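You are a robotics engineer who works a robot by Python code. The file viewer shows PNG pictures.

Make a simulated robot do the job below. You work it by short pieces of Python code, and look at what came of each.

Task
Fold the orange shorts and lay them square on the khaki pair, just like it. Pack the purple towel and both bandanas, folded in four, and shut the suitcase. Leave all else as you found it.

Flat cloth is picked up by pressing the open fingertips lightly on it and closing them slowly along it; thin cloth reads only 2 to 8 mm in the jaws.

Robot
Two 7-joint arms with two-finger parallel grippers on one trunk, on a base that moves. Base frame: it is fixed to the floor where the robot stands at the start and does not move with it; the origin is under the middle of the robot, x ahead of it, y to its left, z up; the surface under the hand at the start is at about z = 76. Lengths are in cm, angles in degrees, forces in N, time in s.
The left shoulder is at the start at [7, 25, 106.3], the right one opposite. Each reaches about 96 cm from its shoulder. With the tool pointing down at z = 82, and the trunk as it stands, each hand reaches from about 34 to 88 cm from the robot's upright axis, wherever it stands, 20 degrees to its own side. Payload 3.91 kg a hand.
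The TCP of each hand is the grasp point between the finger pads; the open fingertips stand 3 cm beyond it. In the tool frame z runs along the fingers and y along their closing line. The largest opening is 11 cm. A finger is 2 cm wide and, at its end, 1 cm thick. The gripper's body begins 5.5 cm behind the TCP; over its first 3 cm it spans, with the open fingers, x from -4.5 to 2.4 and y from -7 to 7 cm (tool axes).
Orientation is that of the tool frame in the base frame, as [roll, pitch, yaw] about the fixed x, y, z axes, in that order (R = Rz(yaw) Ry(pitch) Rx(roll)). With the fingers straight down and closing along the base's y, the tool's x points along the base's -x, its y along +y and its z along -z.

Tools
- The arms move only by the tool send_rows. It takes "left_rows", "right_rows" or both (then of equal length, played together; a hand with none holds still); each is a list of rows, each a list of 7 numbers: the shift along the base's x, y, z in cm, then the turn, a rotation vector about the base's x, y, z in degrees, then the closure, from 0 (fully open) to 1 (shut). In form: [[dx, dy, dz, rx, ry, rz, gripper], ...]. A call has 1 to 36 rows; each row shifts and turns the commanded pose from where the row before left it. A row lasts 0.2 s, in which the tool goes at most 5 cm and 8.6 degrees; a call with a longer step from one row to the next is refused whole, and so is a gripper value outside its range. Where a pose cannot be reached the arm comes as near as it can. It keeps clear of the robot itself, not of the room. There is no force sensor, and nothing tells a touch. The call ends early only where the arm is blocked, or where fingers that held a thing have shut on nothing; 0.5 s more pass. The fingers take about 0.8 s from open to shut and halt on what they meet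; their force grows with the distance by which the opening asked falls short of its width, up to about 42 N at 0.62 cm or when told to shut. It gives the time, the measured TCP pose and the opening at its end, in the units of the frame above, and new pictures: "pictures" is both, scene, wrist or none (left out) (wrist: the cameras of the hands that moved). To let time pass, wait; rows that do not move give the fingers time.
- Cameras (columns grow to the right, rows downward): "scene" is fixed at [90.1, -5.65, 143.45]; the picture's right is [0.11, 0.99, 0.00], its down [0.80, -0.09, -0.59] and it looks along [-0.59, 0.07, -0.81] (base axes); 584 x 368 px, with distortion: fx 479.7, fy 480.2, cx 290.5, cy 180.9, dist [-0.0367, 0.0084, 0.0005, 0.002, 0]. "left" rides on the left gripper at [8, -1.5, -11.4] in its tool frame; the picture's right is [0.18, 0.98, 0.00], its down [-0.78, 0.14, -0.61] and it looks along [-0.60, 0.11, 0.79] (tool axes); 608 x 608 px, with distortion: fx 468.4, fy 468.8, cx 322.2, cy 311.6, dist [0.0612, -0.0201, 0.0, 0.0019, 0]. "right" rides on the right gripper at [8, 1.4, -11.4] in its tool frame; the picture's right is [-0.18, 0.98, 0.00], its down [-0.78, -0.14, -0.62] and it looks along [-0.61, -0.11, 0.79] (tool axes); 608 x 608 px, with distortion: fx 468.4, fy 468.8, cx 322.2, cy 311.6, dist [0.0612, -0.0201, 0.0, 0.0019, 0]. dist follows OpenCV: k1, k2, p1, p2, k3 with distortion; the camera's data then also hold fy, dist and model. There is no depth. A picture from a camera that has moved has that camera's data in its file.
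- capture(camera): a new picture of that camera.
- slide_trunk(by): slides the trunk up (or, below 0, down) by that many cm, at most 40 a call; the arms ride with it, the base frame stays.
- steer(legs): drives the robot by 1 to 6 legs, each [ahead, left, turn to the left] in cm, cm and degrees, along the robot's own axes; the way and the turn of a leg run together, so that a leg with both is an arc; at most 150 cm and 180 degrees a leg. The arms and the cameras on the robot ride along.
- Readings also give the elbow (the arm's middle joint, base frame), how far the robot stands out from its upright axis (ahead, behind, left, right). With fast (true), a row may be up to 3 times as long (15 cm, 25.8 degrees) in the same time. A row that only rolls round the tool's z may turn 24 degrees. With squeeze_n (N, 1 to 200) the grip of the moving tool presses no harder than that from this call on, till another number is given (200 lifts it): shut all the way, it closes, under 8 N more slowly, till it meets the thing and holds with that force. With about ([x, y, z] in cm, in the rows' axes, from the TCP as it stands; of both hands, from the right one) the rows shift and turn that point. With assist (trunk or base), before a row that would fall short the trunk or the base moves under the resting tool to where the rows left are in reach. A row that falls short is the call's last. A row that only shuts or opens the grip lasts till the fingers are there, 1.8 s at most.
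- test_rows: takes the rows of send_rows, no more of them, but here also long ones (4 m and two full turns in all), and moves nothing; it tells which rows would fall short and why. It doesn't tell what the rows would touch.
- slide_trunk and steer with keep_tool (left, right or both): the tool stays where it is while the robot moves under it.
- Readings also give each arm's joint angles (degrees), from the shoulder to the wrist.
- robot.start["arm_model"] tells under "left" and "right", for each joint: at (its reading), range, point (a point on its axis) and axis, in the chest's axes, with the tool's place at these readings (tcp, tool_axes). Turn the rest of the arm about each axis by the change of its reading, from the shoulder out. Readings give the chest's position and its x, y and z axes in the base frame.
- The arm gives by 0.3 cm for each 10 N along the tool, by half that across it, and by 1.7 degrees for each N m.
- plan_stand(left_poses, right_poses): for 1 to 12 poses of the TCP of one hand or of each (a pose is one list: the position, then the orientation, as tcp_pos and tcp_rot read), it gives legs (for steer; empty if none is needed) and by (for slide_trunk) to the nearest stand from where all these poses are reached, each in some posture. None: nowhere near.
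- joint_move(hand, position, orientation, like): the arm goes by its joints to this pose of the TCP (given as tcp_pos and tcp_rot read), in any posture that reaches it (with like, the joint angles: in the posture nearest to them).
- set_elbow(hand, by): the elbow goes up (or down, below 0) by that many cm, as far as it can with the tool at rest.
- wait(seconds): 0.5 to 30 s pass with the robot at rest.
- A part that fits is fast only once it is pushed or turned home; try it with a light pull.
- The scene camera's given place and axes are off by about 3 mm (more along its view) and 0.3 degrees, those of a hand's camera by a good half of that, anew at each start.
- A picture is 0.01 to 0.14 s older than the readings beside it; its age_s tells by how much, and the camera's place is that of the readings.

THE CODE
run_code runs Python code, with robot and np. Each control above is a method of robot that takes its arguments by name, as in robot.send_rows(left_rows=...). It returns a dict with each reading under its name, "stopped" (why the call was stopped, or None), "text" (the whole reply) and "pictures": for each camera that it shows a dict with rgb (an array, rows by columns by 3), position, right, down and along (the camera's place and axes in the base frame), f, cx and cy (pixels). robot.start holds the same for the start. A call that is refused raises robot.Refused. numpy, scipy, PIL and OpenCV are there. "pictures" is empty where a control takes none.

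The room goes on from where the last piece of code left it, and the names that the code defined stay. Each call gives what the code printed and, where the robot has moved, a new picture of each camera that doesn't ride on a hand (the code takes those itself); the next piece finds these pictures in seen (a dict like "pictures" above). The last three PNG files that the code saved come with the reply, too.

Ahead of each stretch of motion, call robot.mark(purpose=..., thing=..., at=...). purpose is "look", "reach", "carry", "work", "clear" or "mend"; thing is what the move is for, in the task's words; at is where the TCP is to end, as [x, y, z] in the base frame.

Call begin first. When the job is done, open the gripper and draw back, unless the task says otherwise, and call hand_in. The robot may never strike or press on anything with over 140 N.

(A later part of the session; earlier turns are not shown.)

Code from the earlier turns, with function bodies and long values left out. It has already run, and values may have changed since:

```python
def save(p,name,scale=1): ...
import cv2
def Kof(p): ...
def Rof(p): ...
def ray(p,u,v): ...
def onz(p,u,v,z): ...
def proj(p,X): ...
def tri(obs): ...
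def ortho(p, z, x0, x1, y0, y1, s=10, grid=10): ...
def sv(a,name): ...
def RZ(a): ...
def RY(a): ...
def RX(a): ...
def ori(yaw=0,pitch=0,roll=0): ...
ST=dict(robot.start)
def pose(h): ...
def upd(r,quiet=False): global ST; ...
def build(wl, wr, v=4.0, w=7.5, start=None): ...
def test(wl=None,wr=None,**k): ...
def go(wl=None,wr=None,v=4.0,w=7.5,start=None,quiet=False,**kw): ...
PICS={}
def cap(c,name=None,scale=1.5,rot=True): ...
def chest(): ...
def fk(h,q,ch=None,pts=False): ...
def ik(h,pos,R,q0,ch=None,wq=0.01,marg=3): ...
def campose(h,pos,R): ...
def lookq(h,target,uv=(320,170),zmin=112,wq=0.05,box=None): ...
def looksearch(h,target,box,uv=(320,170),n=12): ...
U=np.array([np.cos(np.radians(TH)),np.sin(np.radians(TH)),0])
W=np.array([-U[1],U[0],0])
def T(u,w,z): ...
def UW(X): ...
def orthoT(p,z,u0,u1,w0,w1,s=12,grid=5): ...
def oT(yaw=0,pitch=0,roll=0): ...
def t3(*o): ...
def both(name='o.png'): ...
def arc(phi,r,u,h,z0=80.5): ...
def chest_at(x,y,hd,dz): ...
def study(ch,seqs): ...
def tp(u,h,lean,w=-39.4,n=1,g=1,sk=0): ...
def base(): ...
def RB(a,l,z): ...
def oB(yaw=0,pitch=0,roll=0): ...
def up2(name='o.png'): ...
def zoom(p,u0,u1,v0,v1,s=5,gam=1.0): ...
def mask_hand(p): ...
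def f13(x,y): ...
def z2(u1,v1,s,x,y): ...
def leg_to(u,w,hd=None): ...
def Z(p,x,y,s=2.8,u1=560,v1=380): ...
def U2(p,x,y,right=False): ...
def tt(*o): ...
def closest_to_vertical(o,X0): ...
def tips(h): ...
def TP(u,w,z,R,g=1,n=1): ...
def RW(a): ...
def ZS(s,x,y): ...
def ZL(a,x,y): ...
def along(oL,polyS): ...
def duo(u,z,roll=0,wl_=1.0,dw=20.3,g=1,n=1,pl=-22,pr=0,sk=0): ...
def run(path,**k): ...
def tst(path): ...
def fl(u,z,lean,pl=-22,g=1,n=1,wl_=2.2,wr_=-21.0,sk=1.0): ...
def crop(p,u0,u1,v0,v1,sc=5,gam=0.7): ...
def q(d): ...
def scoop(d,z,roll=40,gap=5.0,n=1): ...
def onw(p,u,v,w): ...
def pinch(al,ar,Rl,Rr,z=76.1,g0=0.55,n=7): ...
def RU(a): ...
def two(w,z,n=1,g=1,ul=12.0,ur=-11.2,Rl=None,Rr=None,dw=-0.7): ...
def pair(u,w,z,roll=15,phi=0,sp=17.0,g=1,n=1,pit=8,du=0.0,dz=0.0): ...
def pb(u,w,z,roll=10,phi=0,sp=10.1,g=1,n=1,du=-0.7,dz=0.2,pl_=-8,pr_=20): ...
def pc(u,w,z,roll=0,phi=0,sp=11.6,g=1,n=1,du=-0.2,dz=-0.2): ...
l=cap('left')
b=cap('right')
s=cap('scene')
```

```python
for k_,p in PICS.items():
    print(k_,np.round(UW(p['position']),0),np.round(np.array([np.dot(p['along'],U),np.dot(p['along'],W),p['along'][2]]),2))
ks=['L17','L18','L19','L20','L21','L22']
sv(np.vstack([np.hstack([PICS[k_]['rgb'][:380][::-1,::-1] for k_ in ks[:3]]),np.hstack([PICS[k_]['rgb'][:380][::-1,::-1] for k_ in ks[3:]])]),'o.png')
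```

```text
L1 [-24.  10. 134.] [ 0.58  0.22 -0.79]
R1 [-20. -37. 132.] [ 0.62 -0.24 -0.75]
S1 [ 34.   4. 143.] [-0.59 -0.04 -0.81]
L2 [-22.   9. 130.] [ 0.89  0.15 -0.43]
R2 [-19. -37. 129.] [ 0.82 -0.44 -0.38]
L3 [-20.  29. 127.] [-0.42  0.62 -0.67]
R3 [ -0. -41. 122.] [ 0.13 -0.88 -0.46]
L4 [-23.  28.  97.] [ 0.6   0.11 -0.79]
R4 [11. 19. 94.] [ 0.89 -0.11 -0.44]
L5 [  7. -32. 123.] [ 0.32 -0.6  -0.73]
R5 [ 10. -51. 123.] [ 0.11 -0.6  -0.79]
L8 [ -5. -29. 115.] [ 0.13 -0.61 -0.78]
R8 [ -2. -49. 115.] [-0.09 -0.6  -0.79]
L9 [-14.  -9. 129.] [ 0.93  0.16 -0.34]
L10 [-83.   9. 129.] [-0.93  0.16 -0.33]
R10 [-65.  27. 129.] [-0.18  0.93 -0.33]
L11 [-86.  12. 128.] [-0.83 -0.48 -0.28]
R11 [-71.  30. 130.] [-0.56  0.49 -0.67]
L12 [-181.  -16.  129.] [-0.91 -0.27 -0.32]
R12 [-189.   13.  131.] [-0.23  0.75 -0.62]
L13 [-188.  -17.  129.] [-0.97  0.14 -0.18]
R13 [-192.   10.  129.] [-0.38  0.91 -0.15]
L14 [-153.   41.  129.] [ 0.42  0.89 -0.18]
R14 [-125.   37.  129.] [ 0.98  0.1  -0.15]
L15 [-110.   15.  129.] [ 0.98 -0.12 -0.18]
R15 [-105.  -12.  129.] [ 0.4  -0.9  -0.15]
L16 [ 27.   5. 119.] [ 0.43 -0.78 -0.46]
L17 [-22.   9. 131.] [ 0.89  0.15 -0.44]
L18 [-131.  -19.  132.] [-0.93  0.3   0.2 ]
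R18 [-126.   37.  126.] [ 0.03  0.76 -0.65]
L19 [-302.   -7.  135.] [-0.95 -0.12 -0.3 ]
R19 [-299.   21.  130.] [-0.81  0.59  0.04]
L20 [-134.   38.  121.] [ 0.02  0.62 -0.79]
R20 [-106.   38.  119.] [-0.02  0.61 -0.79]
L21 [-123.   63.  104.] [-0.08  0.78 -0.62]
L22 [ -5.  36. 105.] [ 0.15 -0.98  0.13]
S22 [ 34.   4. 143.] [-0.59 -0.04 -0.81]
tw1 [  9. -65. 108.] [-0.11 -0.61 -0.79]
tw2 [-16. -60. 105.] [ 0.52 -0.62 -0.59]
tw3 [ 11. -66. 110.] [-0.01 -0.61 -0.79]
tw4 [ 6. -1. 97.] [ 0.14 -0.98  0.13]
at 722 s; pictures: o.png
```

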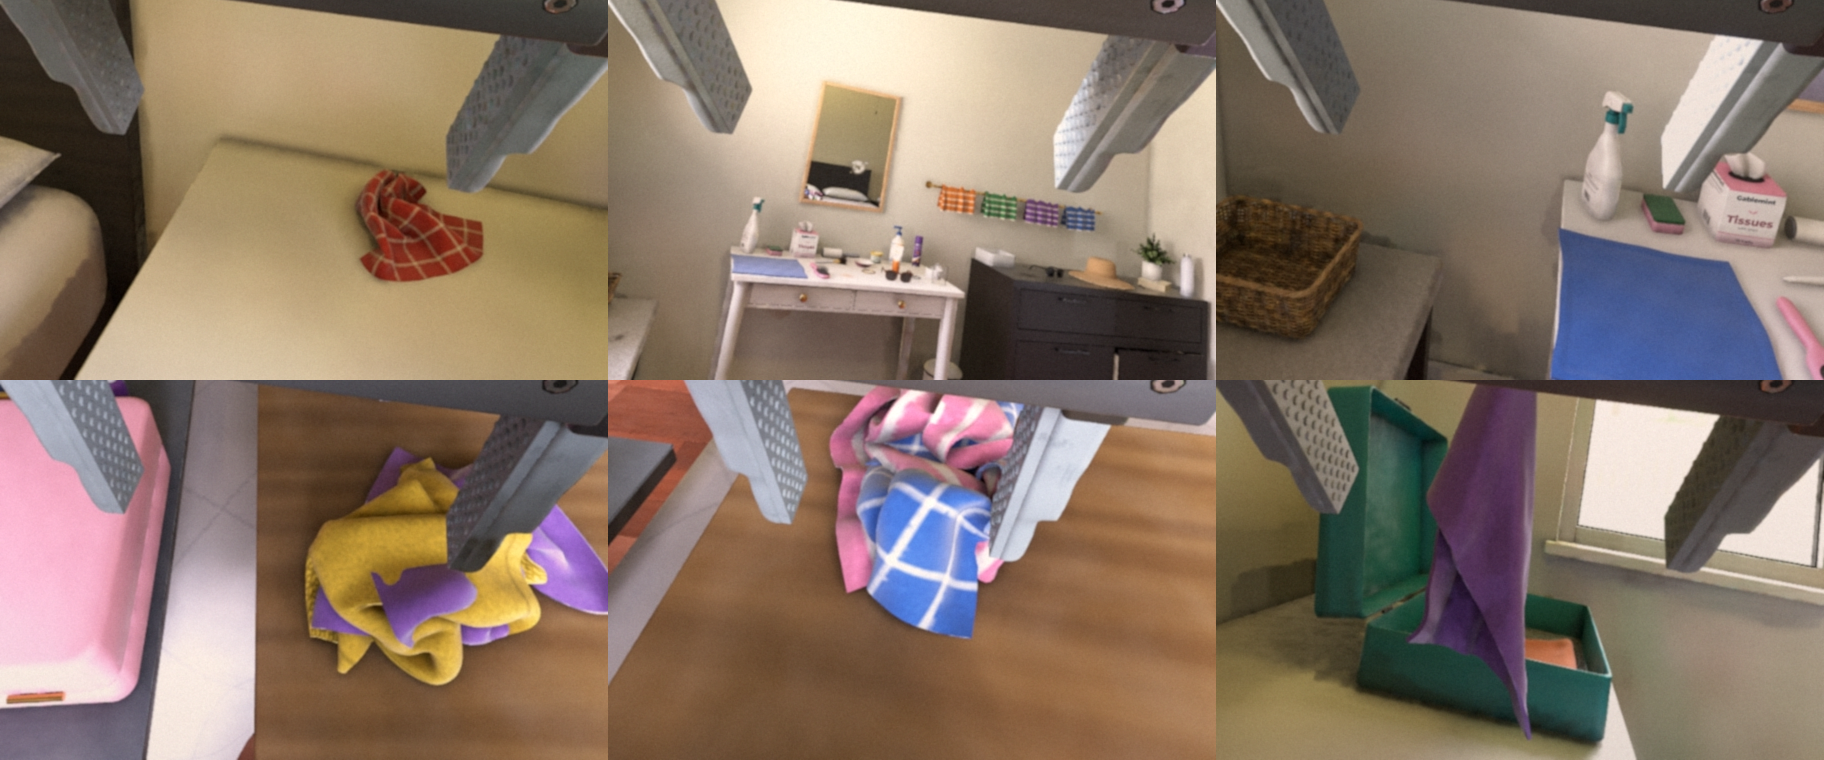

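```python
def up(p,u0,u1,v0,v1,sc,g=0.8): return zoom(p,u0,u1,v0,v1,sc,g)
sv(up(PICS['L21'],200,420,90,380,4.0),'o.png')
sv(np.hstack([up(PICS['R4'],0,608,0,380,1.5),up(PICS['L4'],0,608,0,380,1.5)]),'o2.png')
sv(np.hstack([up(PICS['R20'],0,608,0,380,1.5),up(PICS['R18'],0,608,0,380,1.5)]),'s.png')
```

```text
at 722 s; pictures: o.png, o2.png, s.png
```

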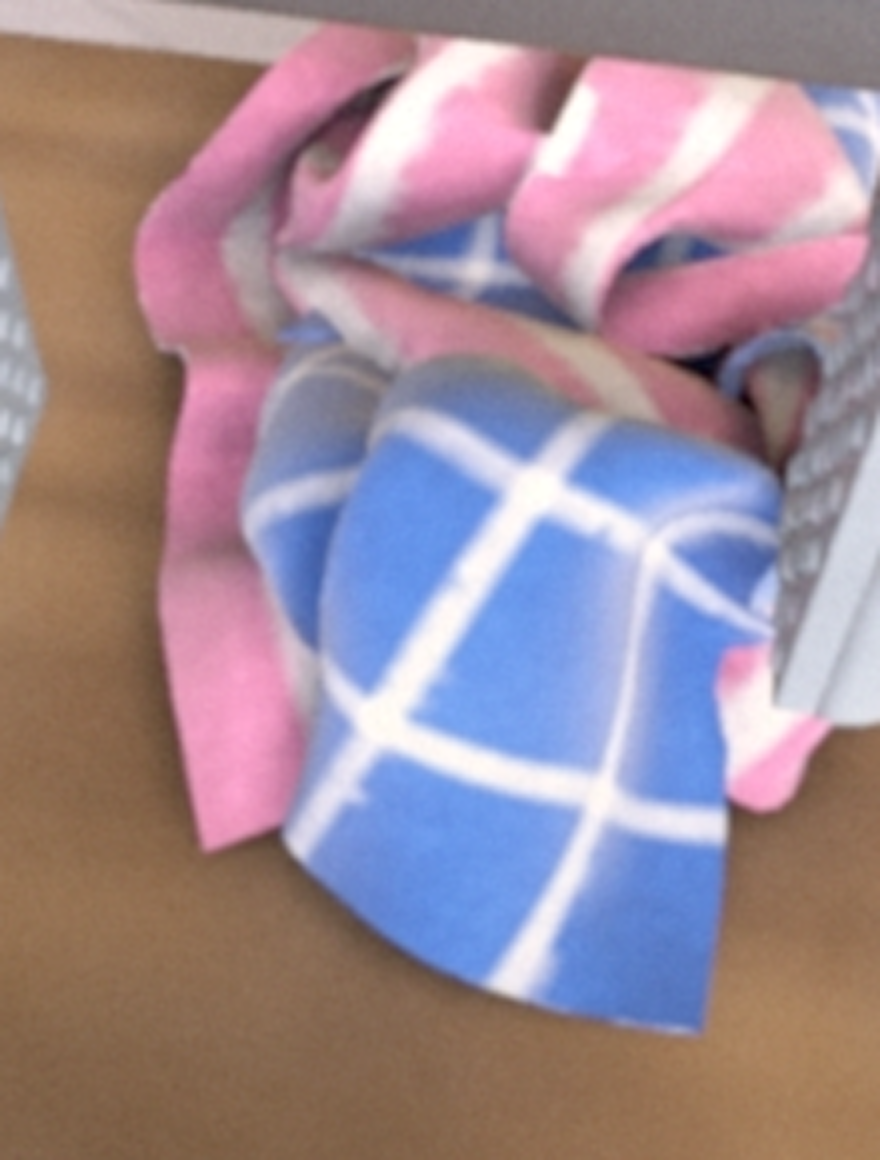

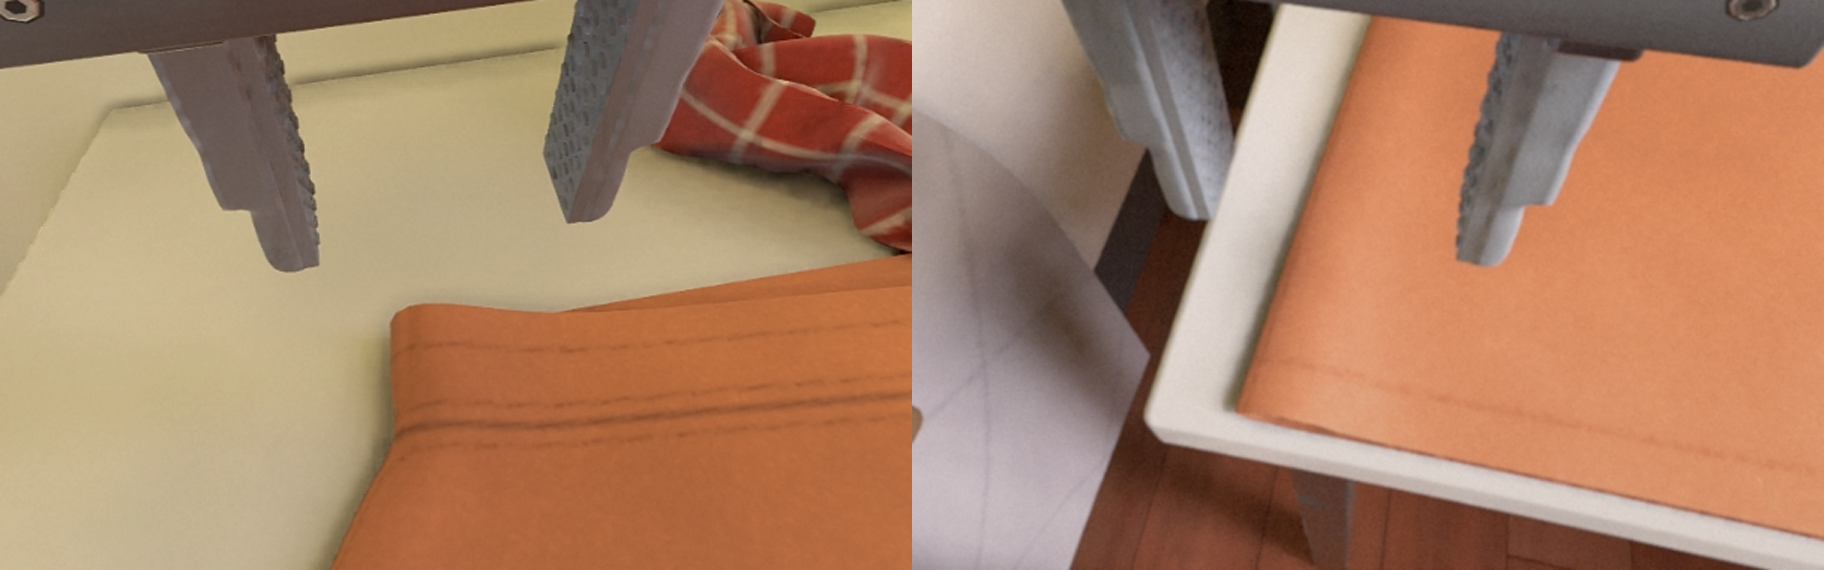

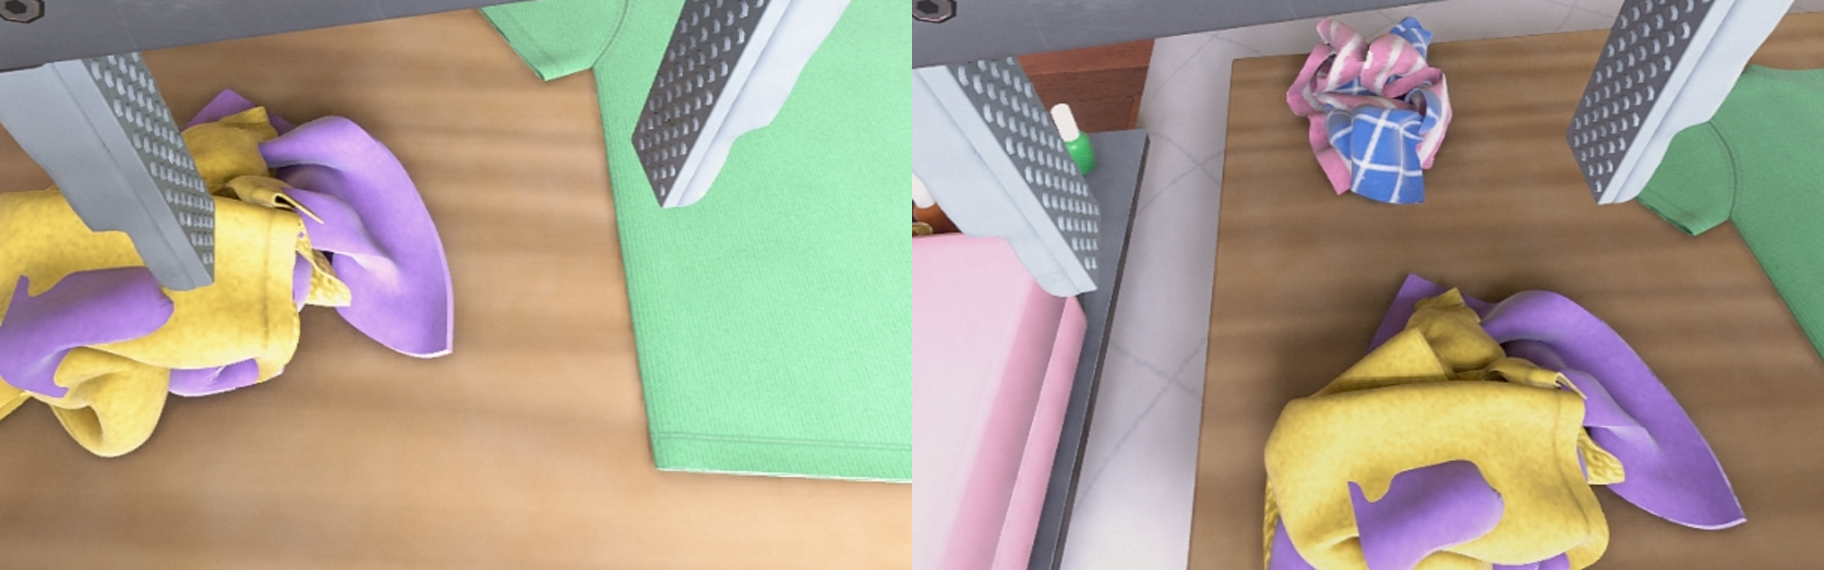

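```python
s=cap('scene','S30',2); l=cap('left','L30',1.2); r=cap('right','R30',1.2)
print(ST['robot x, y, heading'], UW(tips('left')), UW(tips('right')))
import os,glob
print(sorted(glob.glob('*.png'),key=os.path.getmtime)[-120:])
print(os.getcwd())
```

```text
[3.49, 4.57, -38.9] [ -6.16 -32.96  98.06] [ -6.24 -51.08  97.82]
['scene0.png', 'left0.png', 'right0.png', 'L1.png', 'R1.png', 'S1.png', 'L2.png', 'R2.png', 'L3.png', 'R3.png', 'L4.png', 'R4.png', 'o3.png', 'r.png', 'l.png', 'o.png', 'o2.png', 's.png', 'S30.png', 'L30.png', 'R30.png']
/workdir/runs/start0
at 722 s; pictures: S30.png, L30.png, R30.png
```

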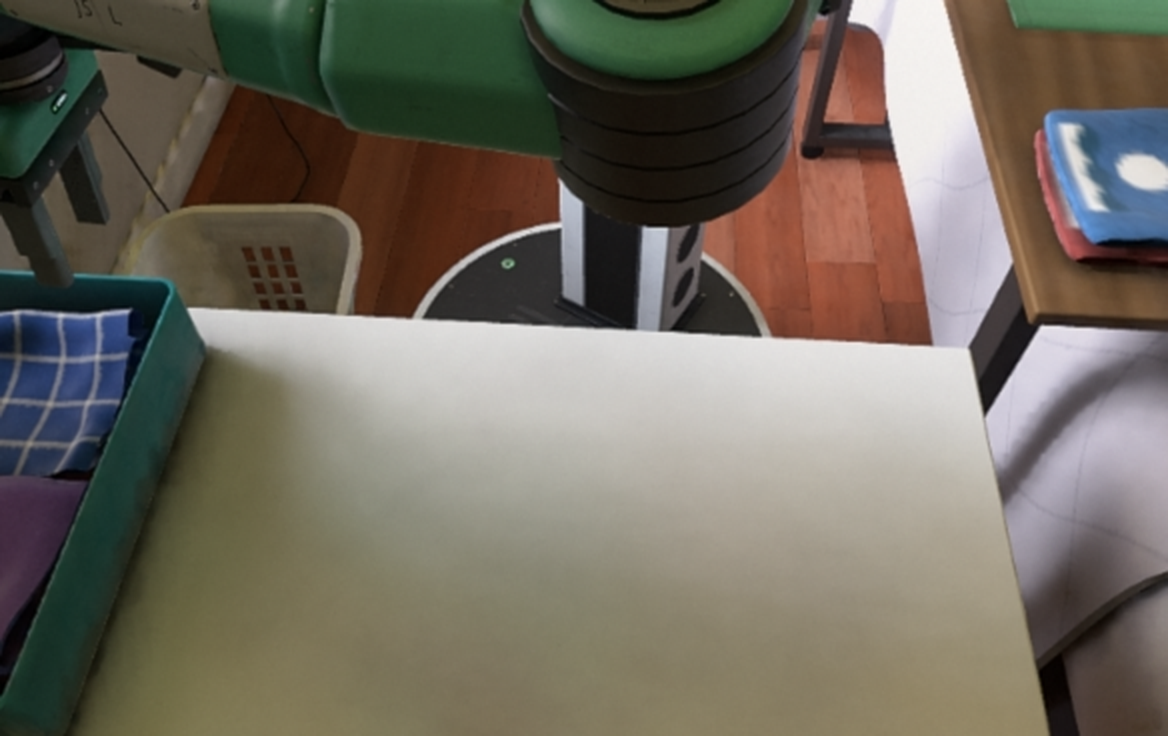

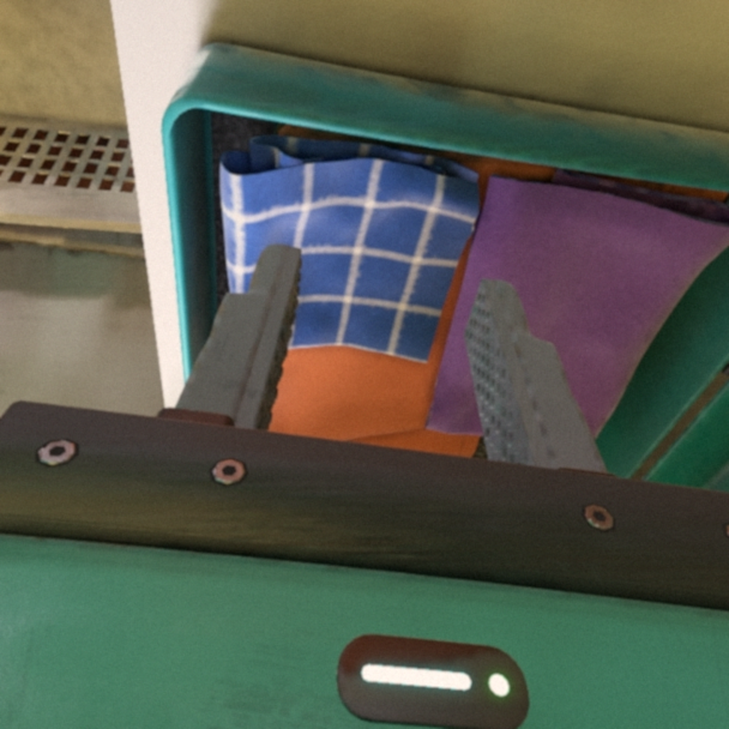

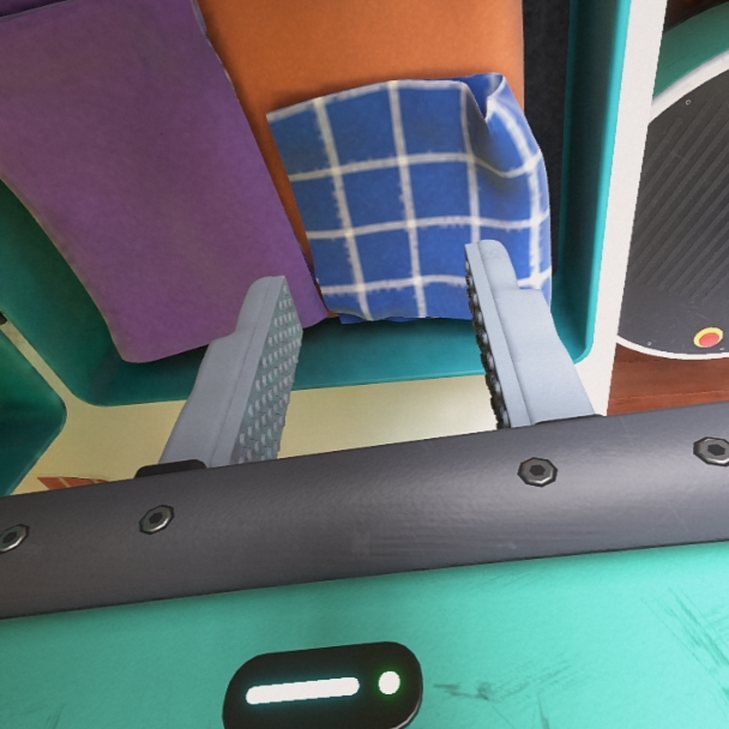

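```python
allp={}
for k,v in list(globals().items()):
    if isinstance(v,dict) and 'rgb' in v and 'position' in v: allp['g:'+k]=v
for k,v in PICS.items(): allp[k]=v
def sees(p,X):
    X=np.array(X); d=X-np.array(p['position']); 
    if d@np.array(p['along'])<0.6*np.linalg.norm(d): return None
    uv=proj(p,X)[0]; h,w=p['rgb'].shape[:2]
    if 20<uv[0]<w-20 and 20<uv[1]<h-20: return np.round(uv),round(float(np.linalg.norm(d)))
red=[(k,sees(p,T(38,-4,78))) for k,p in allp.items() if sees(p,T(38,-4,78))]
pink=[(k,sees(p,T(-123,88,81))) for k,p in allp.items() if sees(p,T(-123,88,81))]
print(red); print(pink)
```

```text
[('g:r', (array([ 97., 446.]), 81)), ('g:b', (array([ 97., 446.]), 81)), ('g:L1', (array([107., 360.]), 85)), ('g:L2', (array([187., 156.]), 81)), ('g:R4', (array([ 45., 321.]), 39)), ('L1', (array([107., 360.]), 85)), ('L2', (array([187., 156.]), 81)), ('R4', (array([ 45., 321.]), 39)), ('L9', (array([313.,  89.]), 73)), ('R14', (array([148., 257.]), 176)), ('L15', (array([327., 243.]), 158)), ('L17', (array([188., 159.]), 81)), ('R30', (array([ 97., 446.]), 81))]
[('g:R18', (array([313., 307.]), 68)), ('g:L20', (array([249., 423.]), 65)), ('g:R20', (array([444., 438.]), 66)), ('g:L21', (array([292., 278.]), 34)), ('L3', (array([545., 482.]), 127)), ('R10', (array([569., 159.]), 98)), ('R11', (array([275., 395.]), 92)), ('L14', (array([305.,  26.]), 74)), ('R18', (array([313., 307.]), 68)), ('L20', (array([249., 423.]), 65)), ('R20', (array([444., 438.]), 66)), ('L21', (array([292., 278.]), 34))]
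at 722 s; pictures: none, as the robot has not moved
```

```python
def cr(k,X,hw,sc):
    p=allp[k]; uv=proj(p,X)[0].astype(int); h,w=p['rgb'].shape[:2]
    u0=max(0,min(w-2*hw,uv[0]-hw)); v0=max(0,min(h-2*hw,uv[1]-hw))
    return cv2.resize(p['rgb'][v0:v0+2*hw,u0:u0+2*hw],(sc,sc),interpolation=cv2.INTER_CUBIC)
X=T(38,-4,78)
sv(np.vstack([np.hstack([cr('L1',X,110,600),cr('L2',X,110,600)]),np.hstack([cr('L9',X,110,600),cr('L17',X,110,600)])]),'o.png')
X=T(-123,88,81)
sv(np.vstack([np.hstack([cr('R18',X,140,600),cr('L20',X,140,600)]),np.hstack([cr('R20',X,140,600),cr('L21',X,300,600)])]),'o2.png')
```

```text
at 722 s; pictures: o.png, o2.png
```

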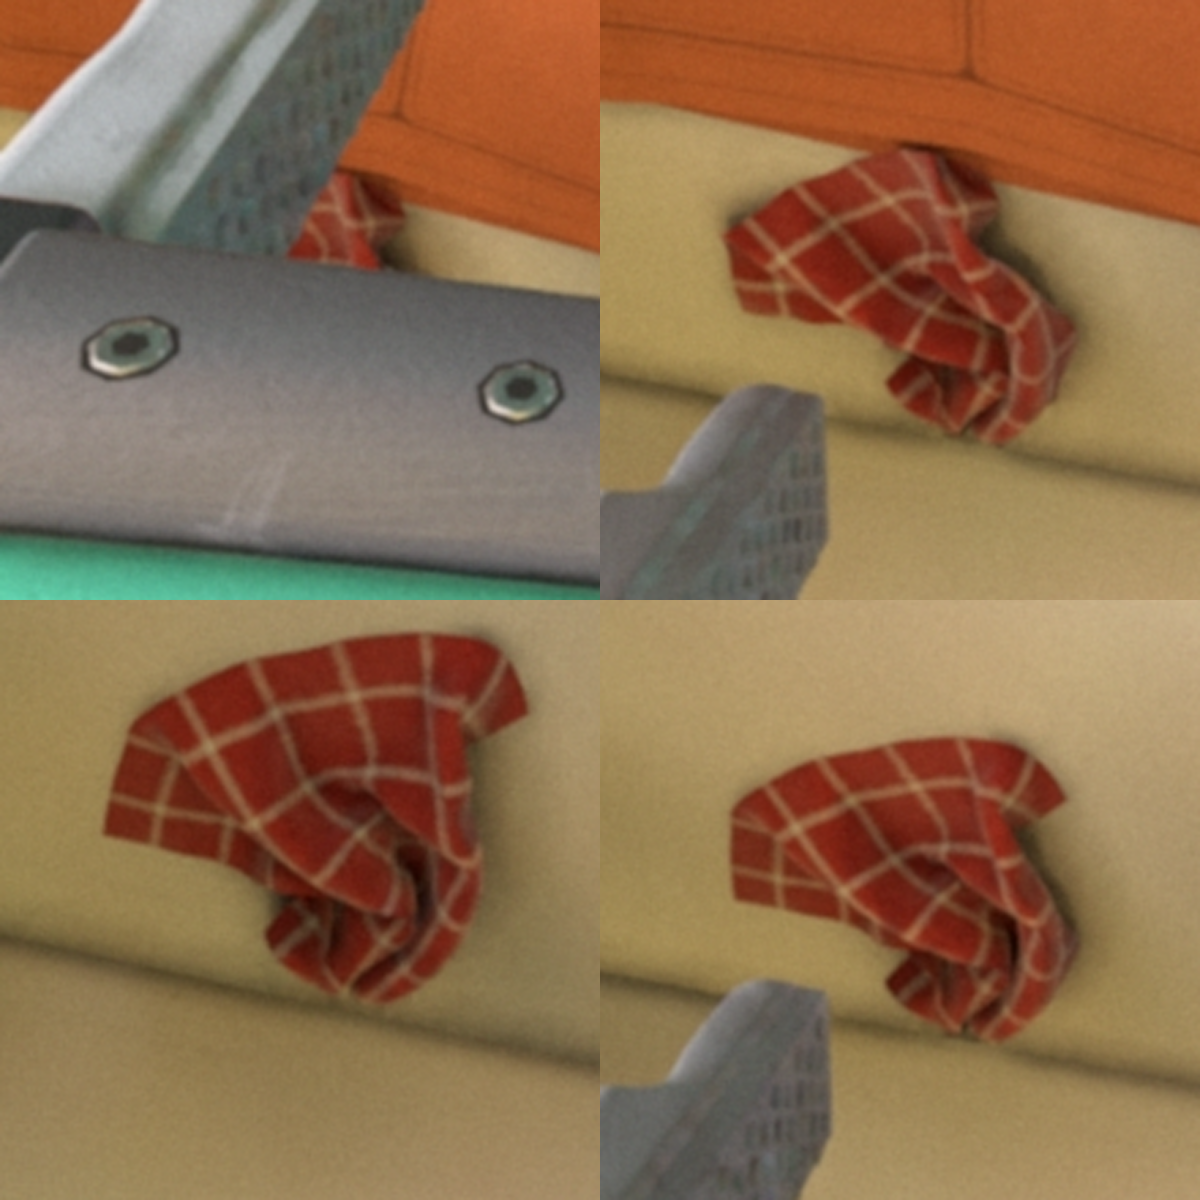

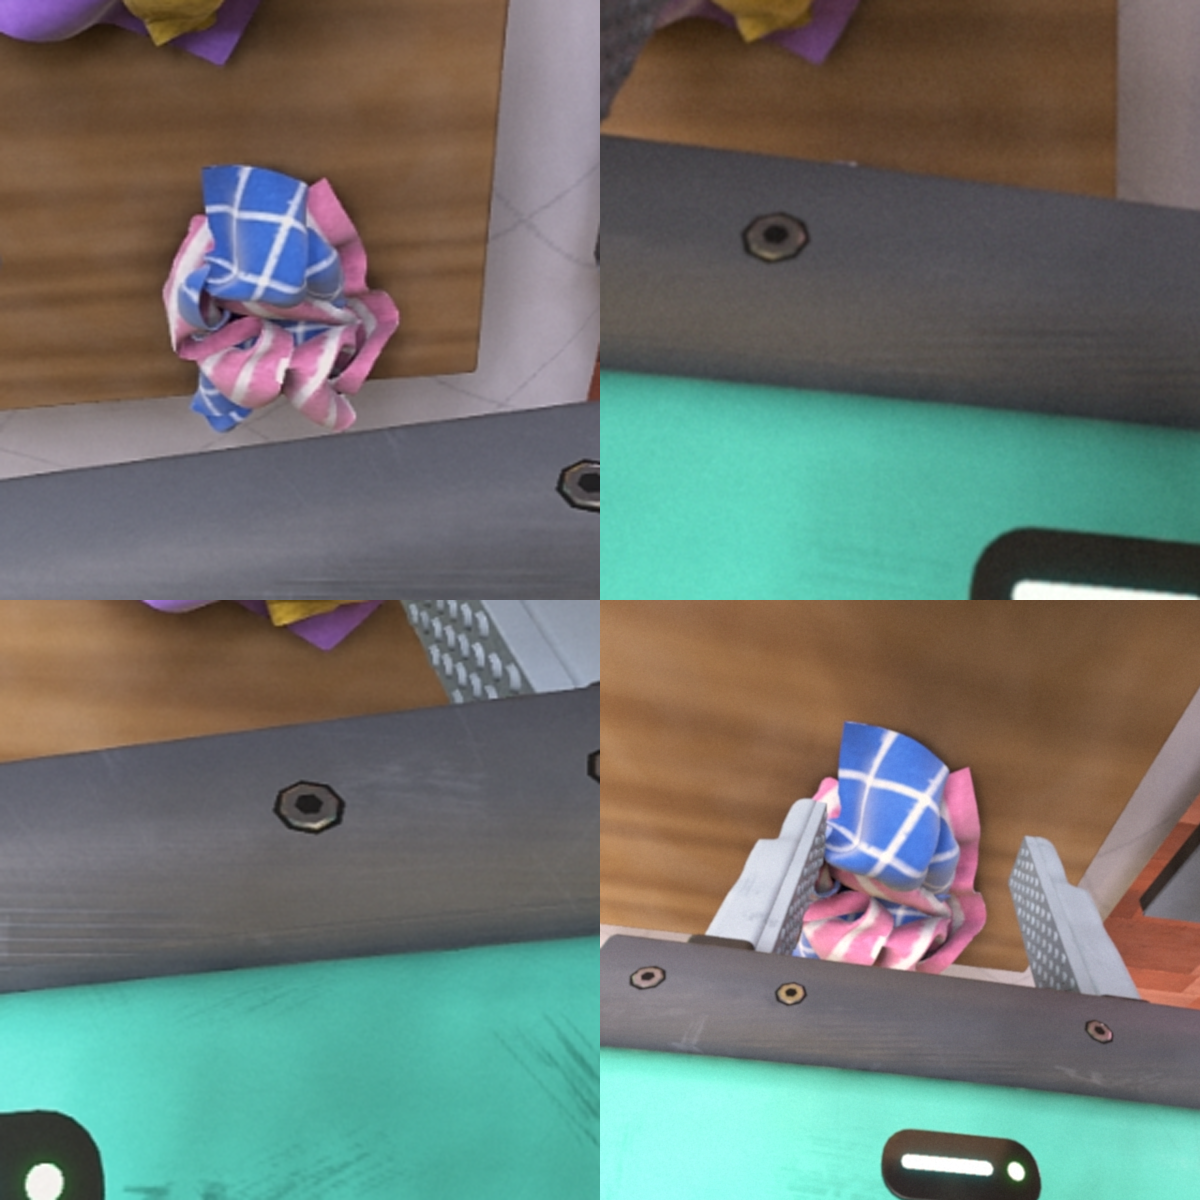

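```python
for k in ['L2','L9','L17','L15','R14','R4']:
    p=allp[k]; print(k,np.round(UW(p['position']),1),np.round([np.array(p['along'])@U,np.array(p['along'])@W,p['along'][2]],2))
sv(np.vstack([np.hstack([allp['L2']['rgb'],allp['L9']['rgb']]),np.hstack([allp['L17']['rgb'],allp['L15']['rgb']])]),'o.png')
ims=[orthoT(allp[k],76.6,20,55,-22,14,s=17,grid=5) for k in ['L2','L9','L17']]
print([type(i) for i in ims])
sv(np.hstack([np.array(i) for i in ims]),'o2.png')
```

```text
L2 [-22.2   9.5 130.4] [ 0.89  0.15 -0.43]
L9 [-14.1  -8.7 129.3] [ 0.93  0.16 -0.34]
L17 [-22.3   9.4 130.6] [ 0.89  0.15 -0.44]
L15 [-110.2   15.3  129.1] [ 0.98 -0.12 -0.18]
R14 [-125.4   36.7  128.6] [ 0.98  0.1  -0.15]
R4 [11.1 18.8 93.6] [ 0.89 -0.11 -0.44]
[<class 'numpy.ndarray'>, <class 'numpy.ndarray'>, <class 'numpy.ndarray'>]
at 722 s; pictures: o.png, o2.png
```

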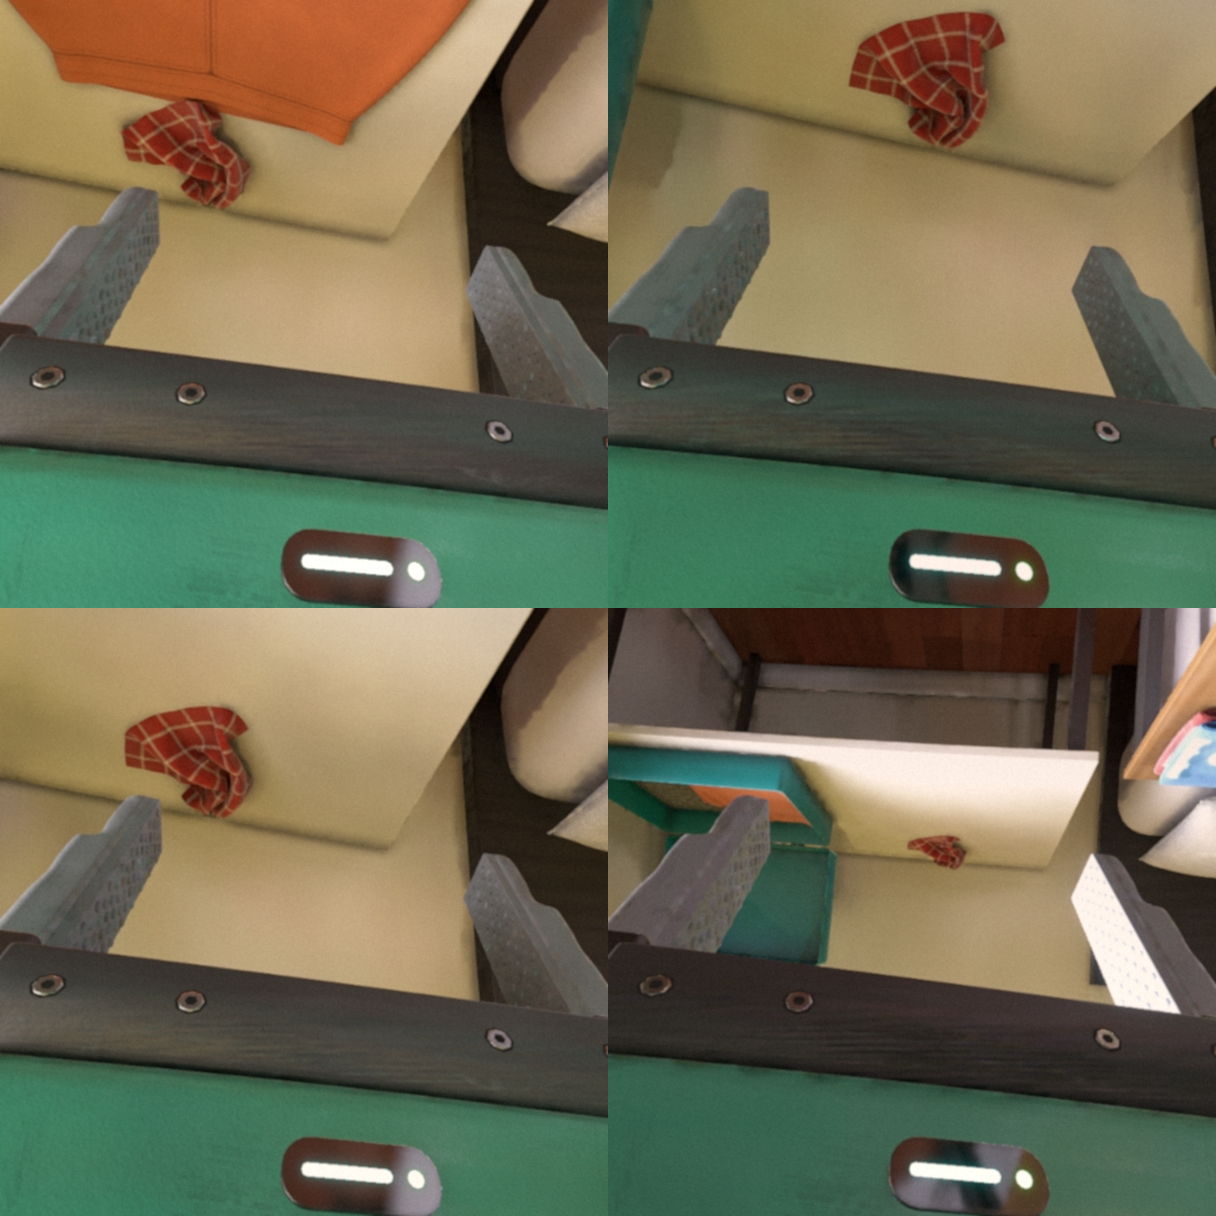

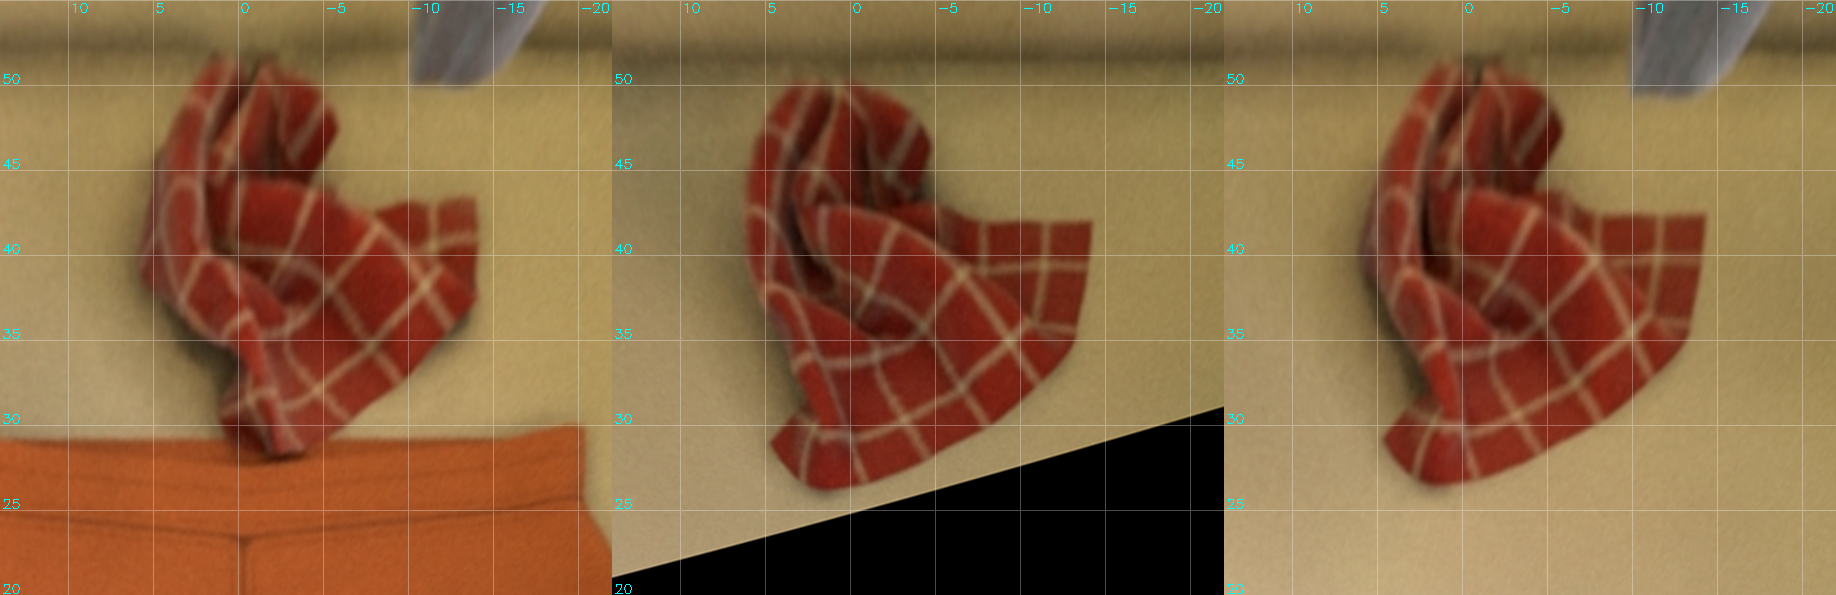

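```python
sv(crop(allp['L21'],190,410,100,380,sc=4,gam=1.0),'o.png')
sv(crop(allp['R18'],230,400,220,390,sc=6,gam=1.0),'o2.png')
for k in allp:
    p=allp[k]; print(k,np.round(UW(p['position'])),np.round([np.array(p['along'])@U,np.array(p['along'])@W,p['along'][2]],2),end=' | ')
sv(np.vstack([np.hstack([allp['R18']['rgb'],allp['L22']['rgb']]),np.hstack([allp['R11']['rgb'],allp['L19']['rgb']])]),'o3.png')
```

```text
g:r [ -9. -61. 111.] [ 0.17  0.69 -0.7 ] | g:p [ 6. -1. 97.] [ 0.14 -0.98  0.13] | g:S0 [ 34.   4. 143.] [-0.59 -0.04 -0.81] | g:a [  9. -65. 108.] [-0.11 -0.61 -0.79] | g:S1 [ 34.   4. 143.] [-0.59 -0.04 -0.81] | g:b [ -9. -61. 111.] [ 0.17  0.69 -0.7 ] | g:L1 [-24.  10. 134.] [ 0.58  0.22 -0.79] | g:L2 [-22.   9. 130.] [ 0.89  0.15 -0.43] | g:R1 [-20. -37. 132.] [ 0.62 -0.24 -0.75] | g:R2 [-19. -37. 129.] [ 0.82 -0.44 -0.38] | g:R3 [ -0. -41. 122.] [ 0.13 -0.88 -0.46] | g:L4 [-23.  28.  97.] [ 0.6   0.11 -0.79] | g:R4 [11. 19. 94.] [ 0.89 -0.11 -0.44] | g:s [ 34.   4. 143.] [-0.59 -0.04 -0.81] | g:L5 [  7. -32. 123.] [ 0.32 -0.6  -0.73] | g:R5 [ 10. -51. 123.] [ 0.11 -0.6  -0.79] | g:L6 [ -0. -32. 106.] [ 0.45 -0.6  -0.66] | g:R6 [  2. -52. 107.] [ 0.25 -0.6  -0.76] | g:L7 [ -5. -31. 106.] [ 0.17 -0.6  -0.78] | g:R7 [ -2. -51. 106.] [-0.05 -0.61 -0.79] | g:R13 [-192.   10.  129.] [-0.38  0.91 -0.15] | g:L18 [-131.  -19.  132.] [-0.93  0.3   0.2 ] | g:R18 [-126.   37.  126.] [ 0.03  0.76 -0.65] | g:R19 [-299.   21.  130.] [-0.81  0.59  0.04] | g:L20 [-134.   38.  121.] [ 0.02  0.62 -0.79] | g:R20 [-106.   38.  119.] [-0.02  0.61 -0.79] | g:L21 [-123.   63.  104.] [-0.08  0.78 -0.62] | g:b0 [ -1. -14.  89.] [ 0.16  0.69 -0.71] | g:l [ -9. -23. 111.] [ 0.17 -0.68 -0.71] | g:l0 [ 1. 16. 90.] [ 0.07 -0.69 -0.72] | L1 [-24.  10. 134.] [ 0.58  0.22 -0.79] | R1 [-20.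 -37. 132.] [ 0.62 -0.24 -0.75] | S1 [ 34.   4. 143.] [-0.59 -0.04 -0.81] | L2 [-22.   9. 130.] [ 0.89  0.15 -0.43] | R2 [-19. -37. 129.] [ 0.82 -0.44 -0.38] | L3 [-20.  29. 127.] [-0.42  0.62 -0.67] | R3 [ -0. -41. 122.] [ 0.13 -0.88 -0.46] | L4 [-23.  28.  97.] [ 0.6   0.11 -0.79] | R4 [11. 19. 94.] [ 0.89 -0.11 -0.44] | L5 [  7. -32. 123.] [ 0.32 -0.6  -0.73] | R5 [ 10. -51. 123.] [ 0.11 -0.6  -0.79] | L8 [ -5. -29. 115.] [ 0.13 -0.61 -0.78] | R8 [ -2. -49. 115.] [-0.09 -0.6  -0.79] | L9 [-14.  -9. 129.] [ 0.93  0.16 -0.34] | L10 [-83.   9. 129.] [-0.93  0.16 -0.33] | R10 [-65.  27. 129.] [-0.18  0.93 -0.33] | L11 [-86.  12. 128.] [-0.83 -0.48 -0.28] | R11 [-71.  30. 130.] [-0.56  0.49 -0.67] | L12 [-181.  -16.  129.] [-0.91 -0.27 -0.32] | R12 [-189.   13.  131.] [-0.23  0.75 -0.62] | L13 [-188.  -17.  129.] [-0.97  0.14 -0.18] | R13 [-192.   10.  129.] [-0.38  0.91 -0.15] | L14 [-153.   41.  129.] [ 0.42  0.89 -0.18] | R14 [-125.   37.  129.] [ 0.98  0.1  -0.15] | L15 [-110.   15.  129.] [ 0.98 -0.12 -0.18] | R15 [-105.  -12.  129.] [ 0.4  -0.9  -0.15] | L16 [ 27.   5. 119.] [ 0.43 -0.78 -0.46] | L17 [-22.   9. 131.] [ 0.89  0.15 -0.44] | L18 [-131.  -19.  132.] [-0.93  0.3   0.2 ] | R18 [-126.   37.  126.] [ 0.03  0.76 -0.65] | L19 [-302.   -7.  135.] [-0.95 -0.12 -0.3 ] | R19 [-299.   21.  130.] [-0.81  0.59  0.04] | L20 [-134.   38.  121.] [ 0.02  0.62 -0.79] | R20 [-106.   38.  119.] [-0.02  0.61 -0.79] | L21 [-123.   63.  104.] [-0.08  0.78 -0.62] | L22 [ -5.  36. 105.] [ 0.15 -0.98  0.13] | S22 [ 34.   4. 143.] [-0.59 -0.04 -0.81] | tw1 [  9. -65. 108.] [-0.11 -0.61 -0.79] | tw2 [-16. -60. 105.] [ 0.52 -0.62 -0.59] | tw3 [ 11. -66. 110.] [-0.01 -0.61 -0.79] | tw4 [ 6. -1. 97.] [ 0.14 -0.98  0.13] | S30 [ 34.   4. 143.] [-0.59 -0.04 -0.81] | L30 [ -9. -23. 111.]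 [ 0.17 -0.68 -0.71] | R30 [ -9. -61. 111.] [ 0.17  0.69 -0.7 ] |
at 722 s; pictures: o.png, o2.png, o3.png
```

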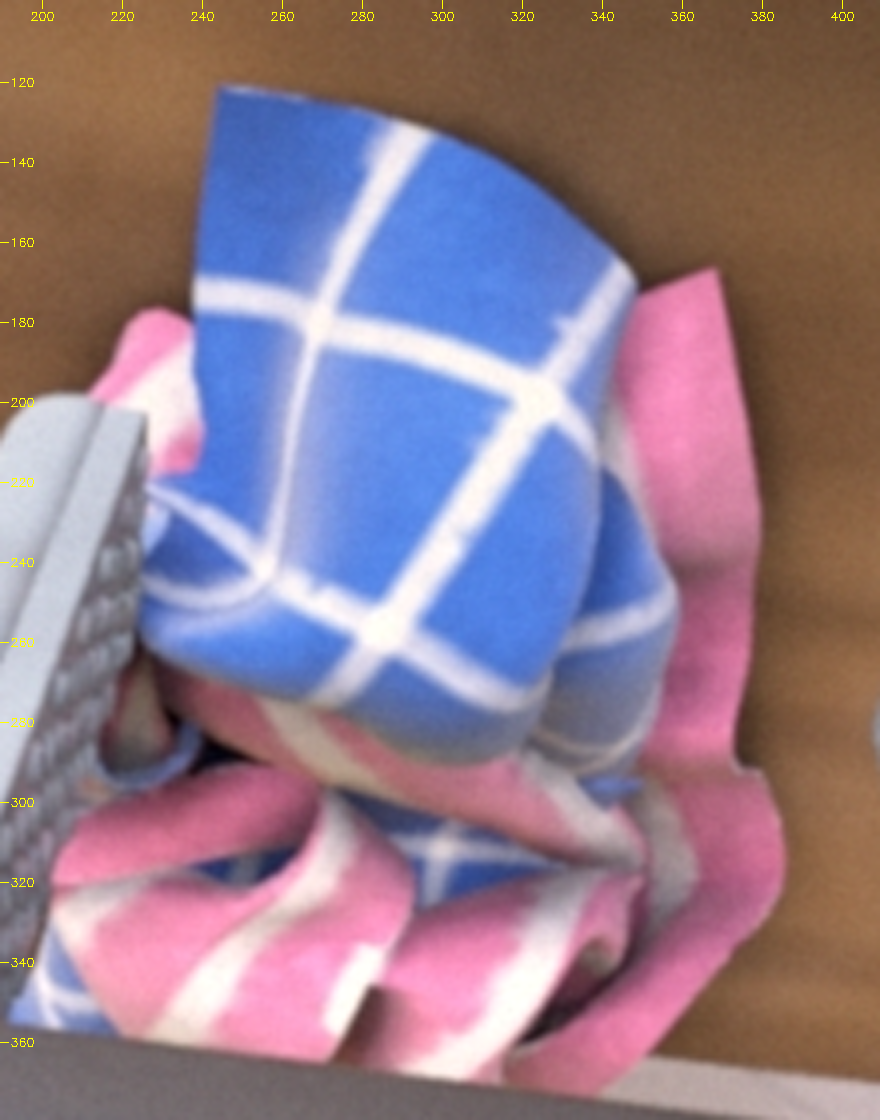

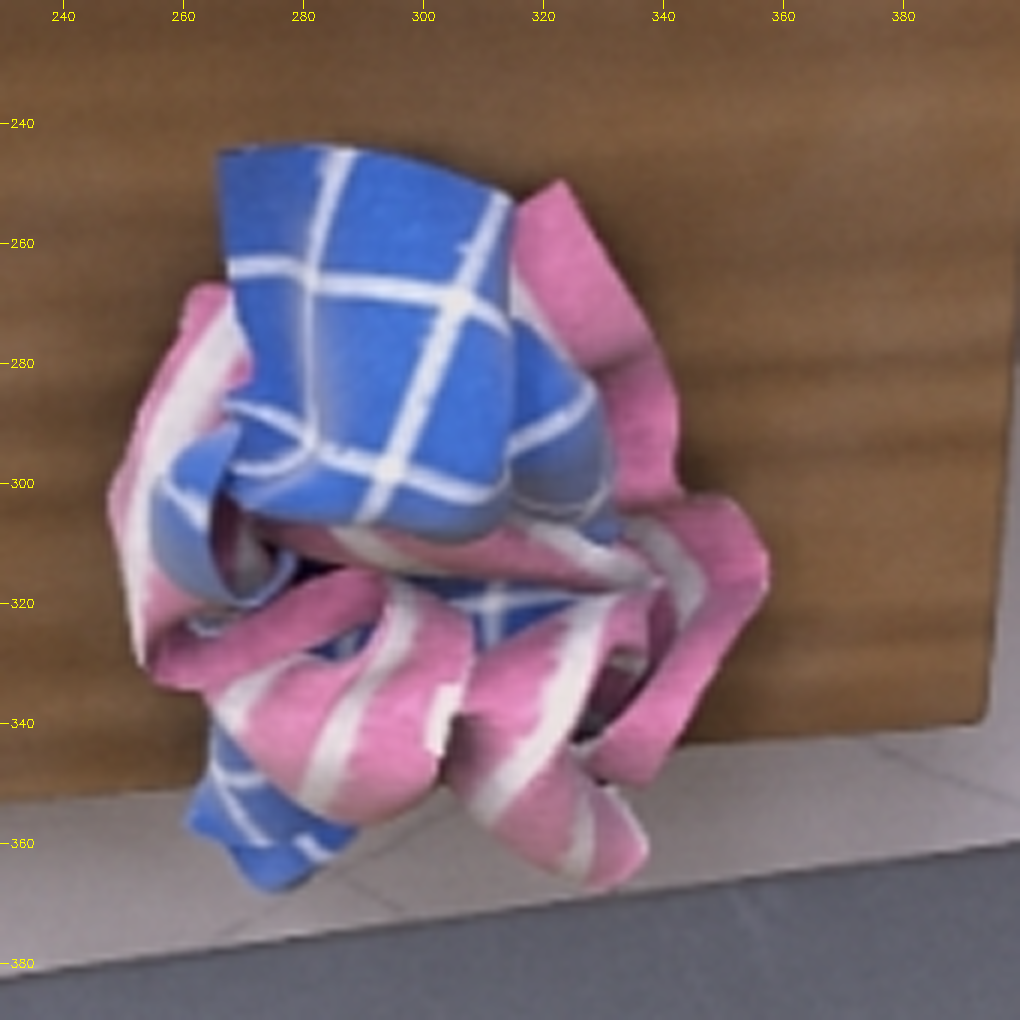

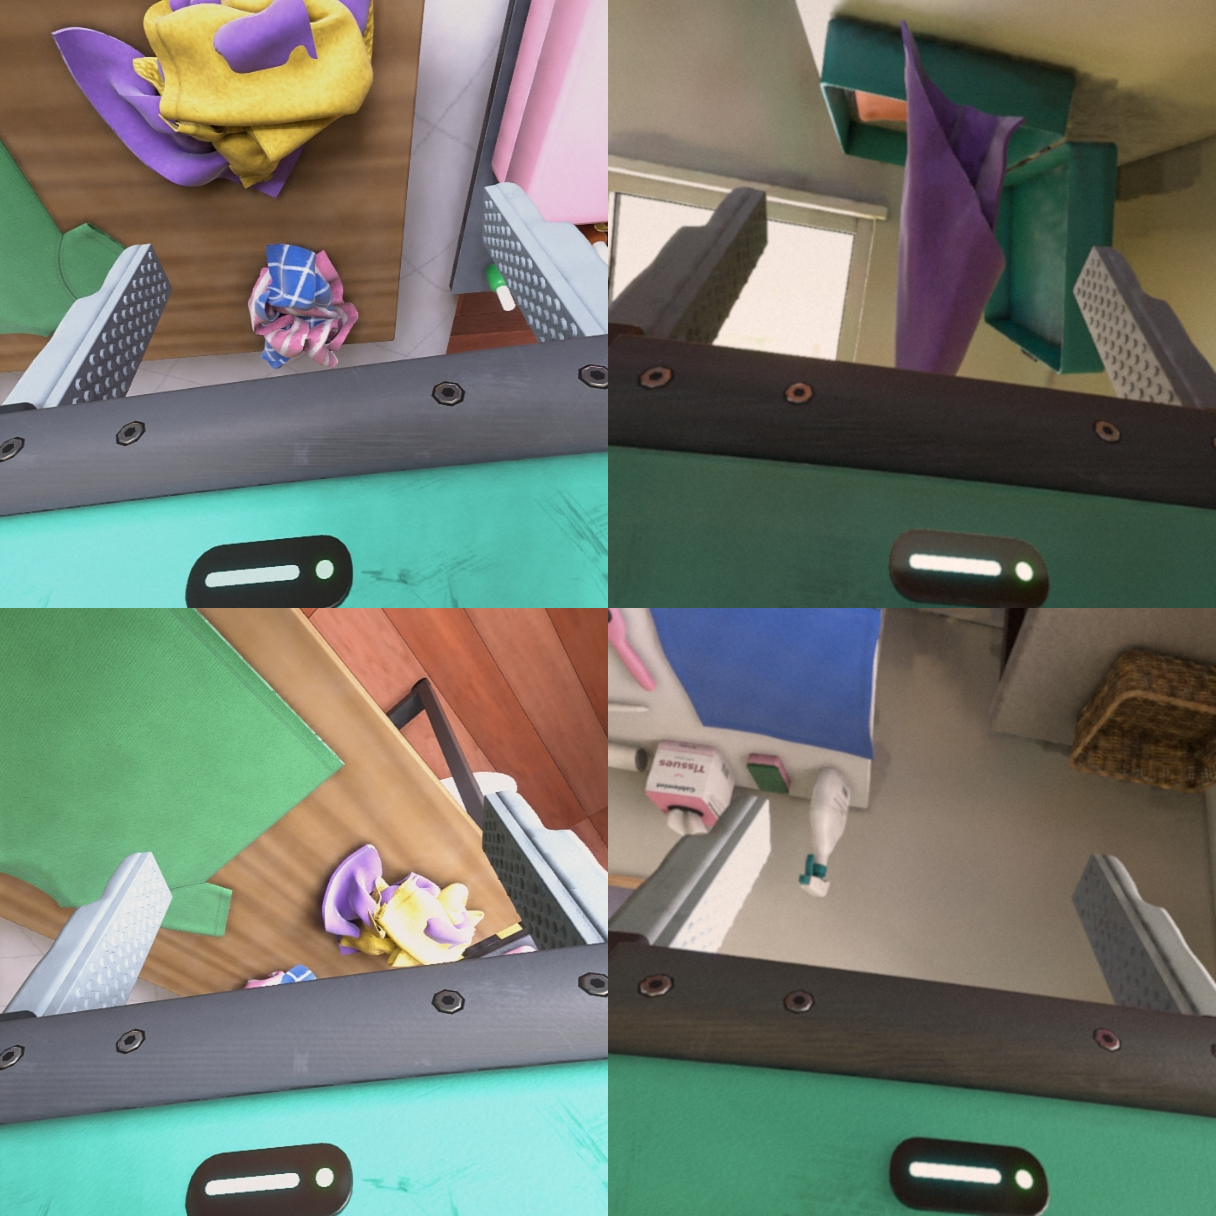

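```python
robot.mark(purpose='look',thing='second bandana',at=[float(x) for x in T(26,-3,95)])
r=upd(robot.steer(legs=[[0,0,28.5]]))
print(ST['robot x, y, heading'],UW(base()[0]),UW(tips('left')),UW(tips('right')))
wl=[TP(12,-3,96,oT(-45,-12,0),0.3,1),TP(27,-3,92,oT(0,-18,0),0.15,1)]
test(wl,None)
```

```text
t 723.9 stopped None
  left [57.49, -9.8, 100.99] [175.2, 6.0, 108.4] gap 4.98 J [80.1, 14.0, -90.4, 96.0, 73.3, -84.2, 21.1] elb [54.3, 28.91, 121.61]
  right [63.37, -27.68, 100.75] [-174.8, 6.8, -71.4] gap 4.92 J [70.6, 41.0, -74.1, 90.5, 80.1, -85.8, -71.2] elb [31.39, -50.91, 118.48]
[3.5, 4.12, -9.9] [-52.95  -2.37   0.  ] [ 3.04 -6.37 98.02] [ 11.77 -22.29  97.78]
10 rows: every row is in reach
at 724 s; pictures: scene
```

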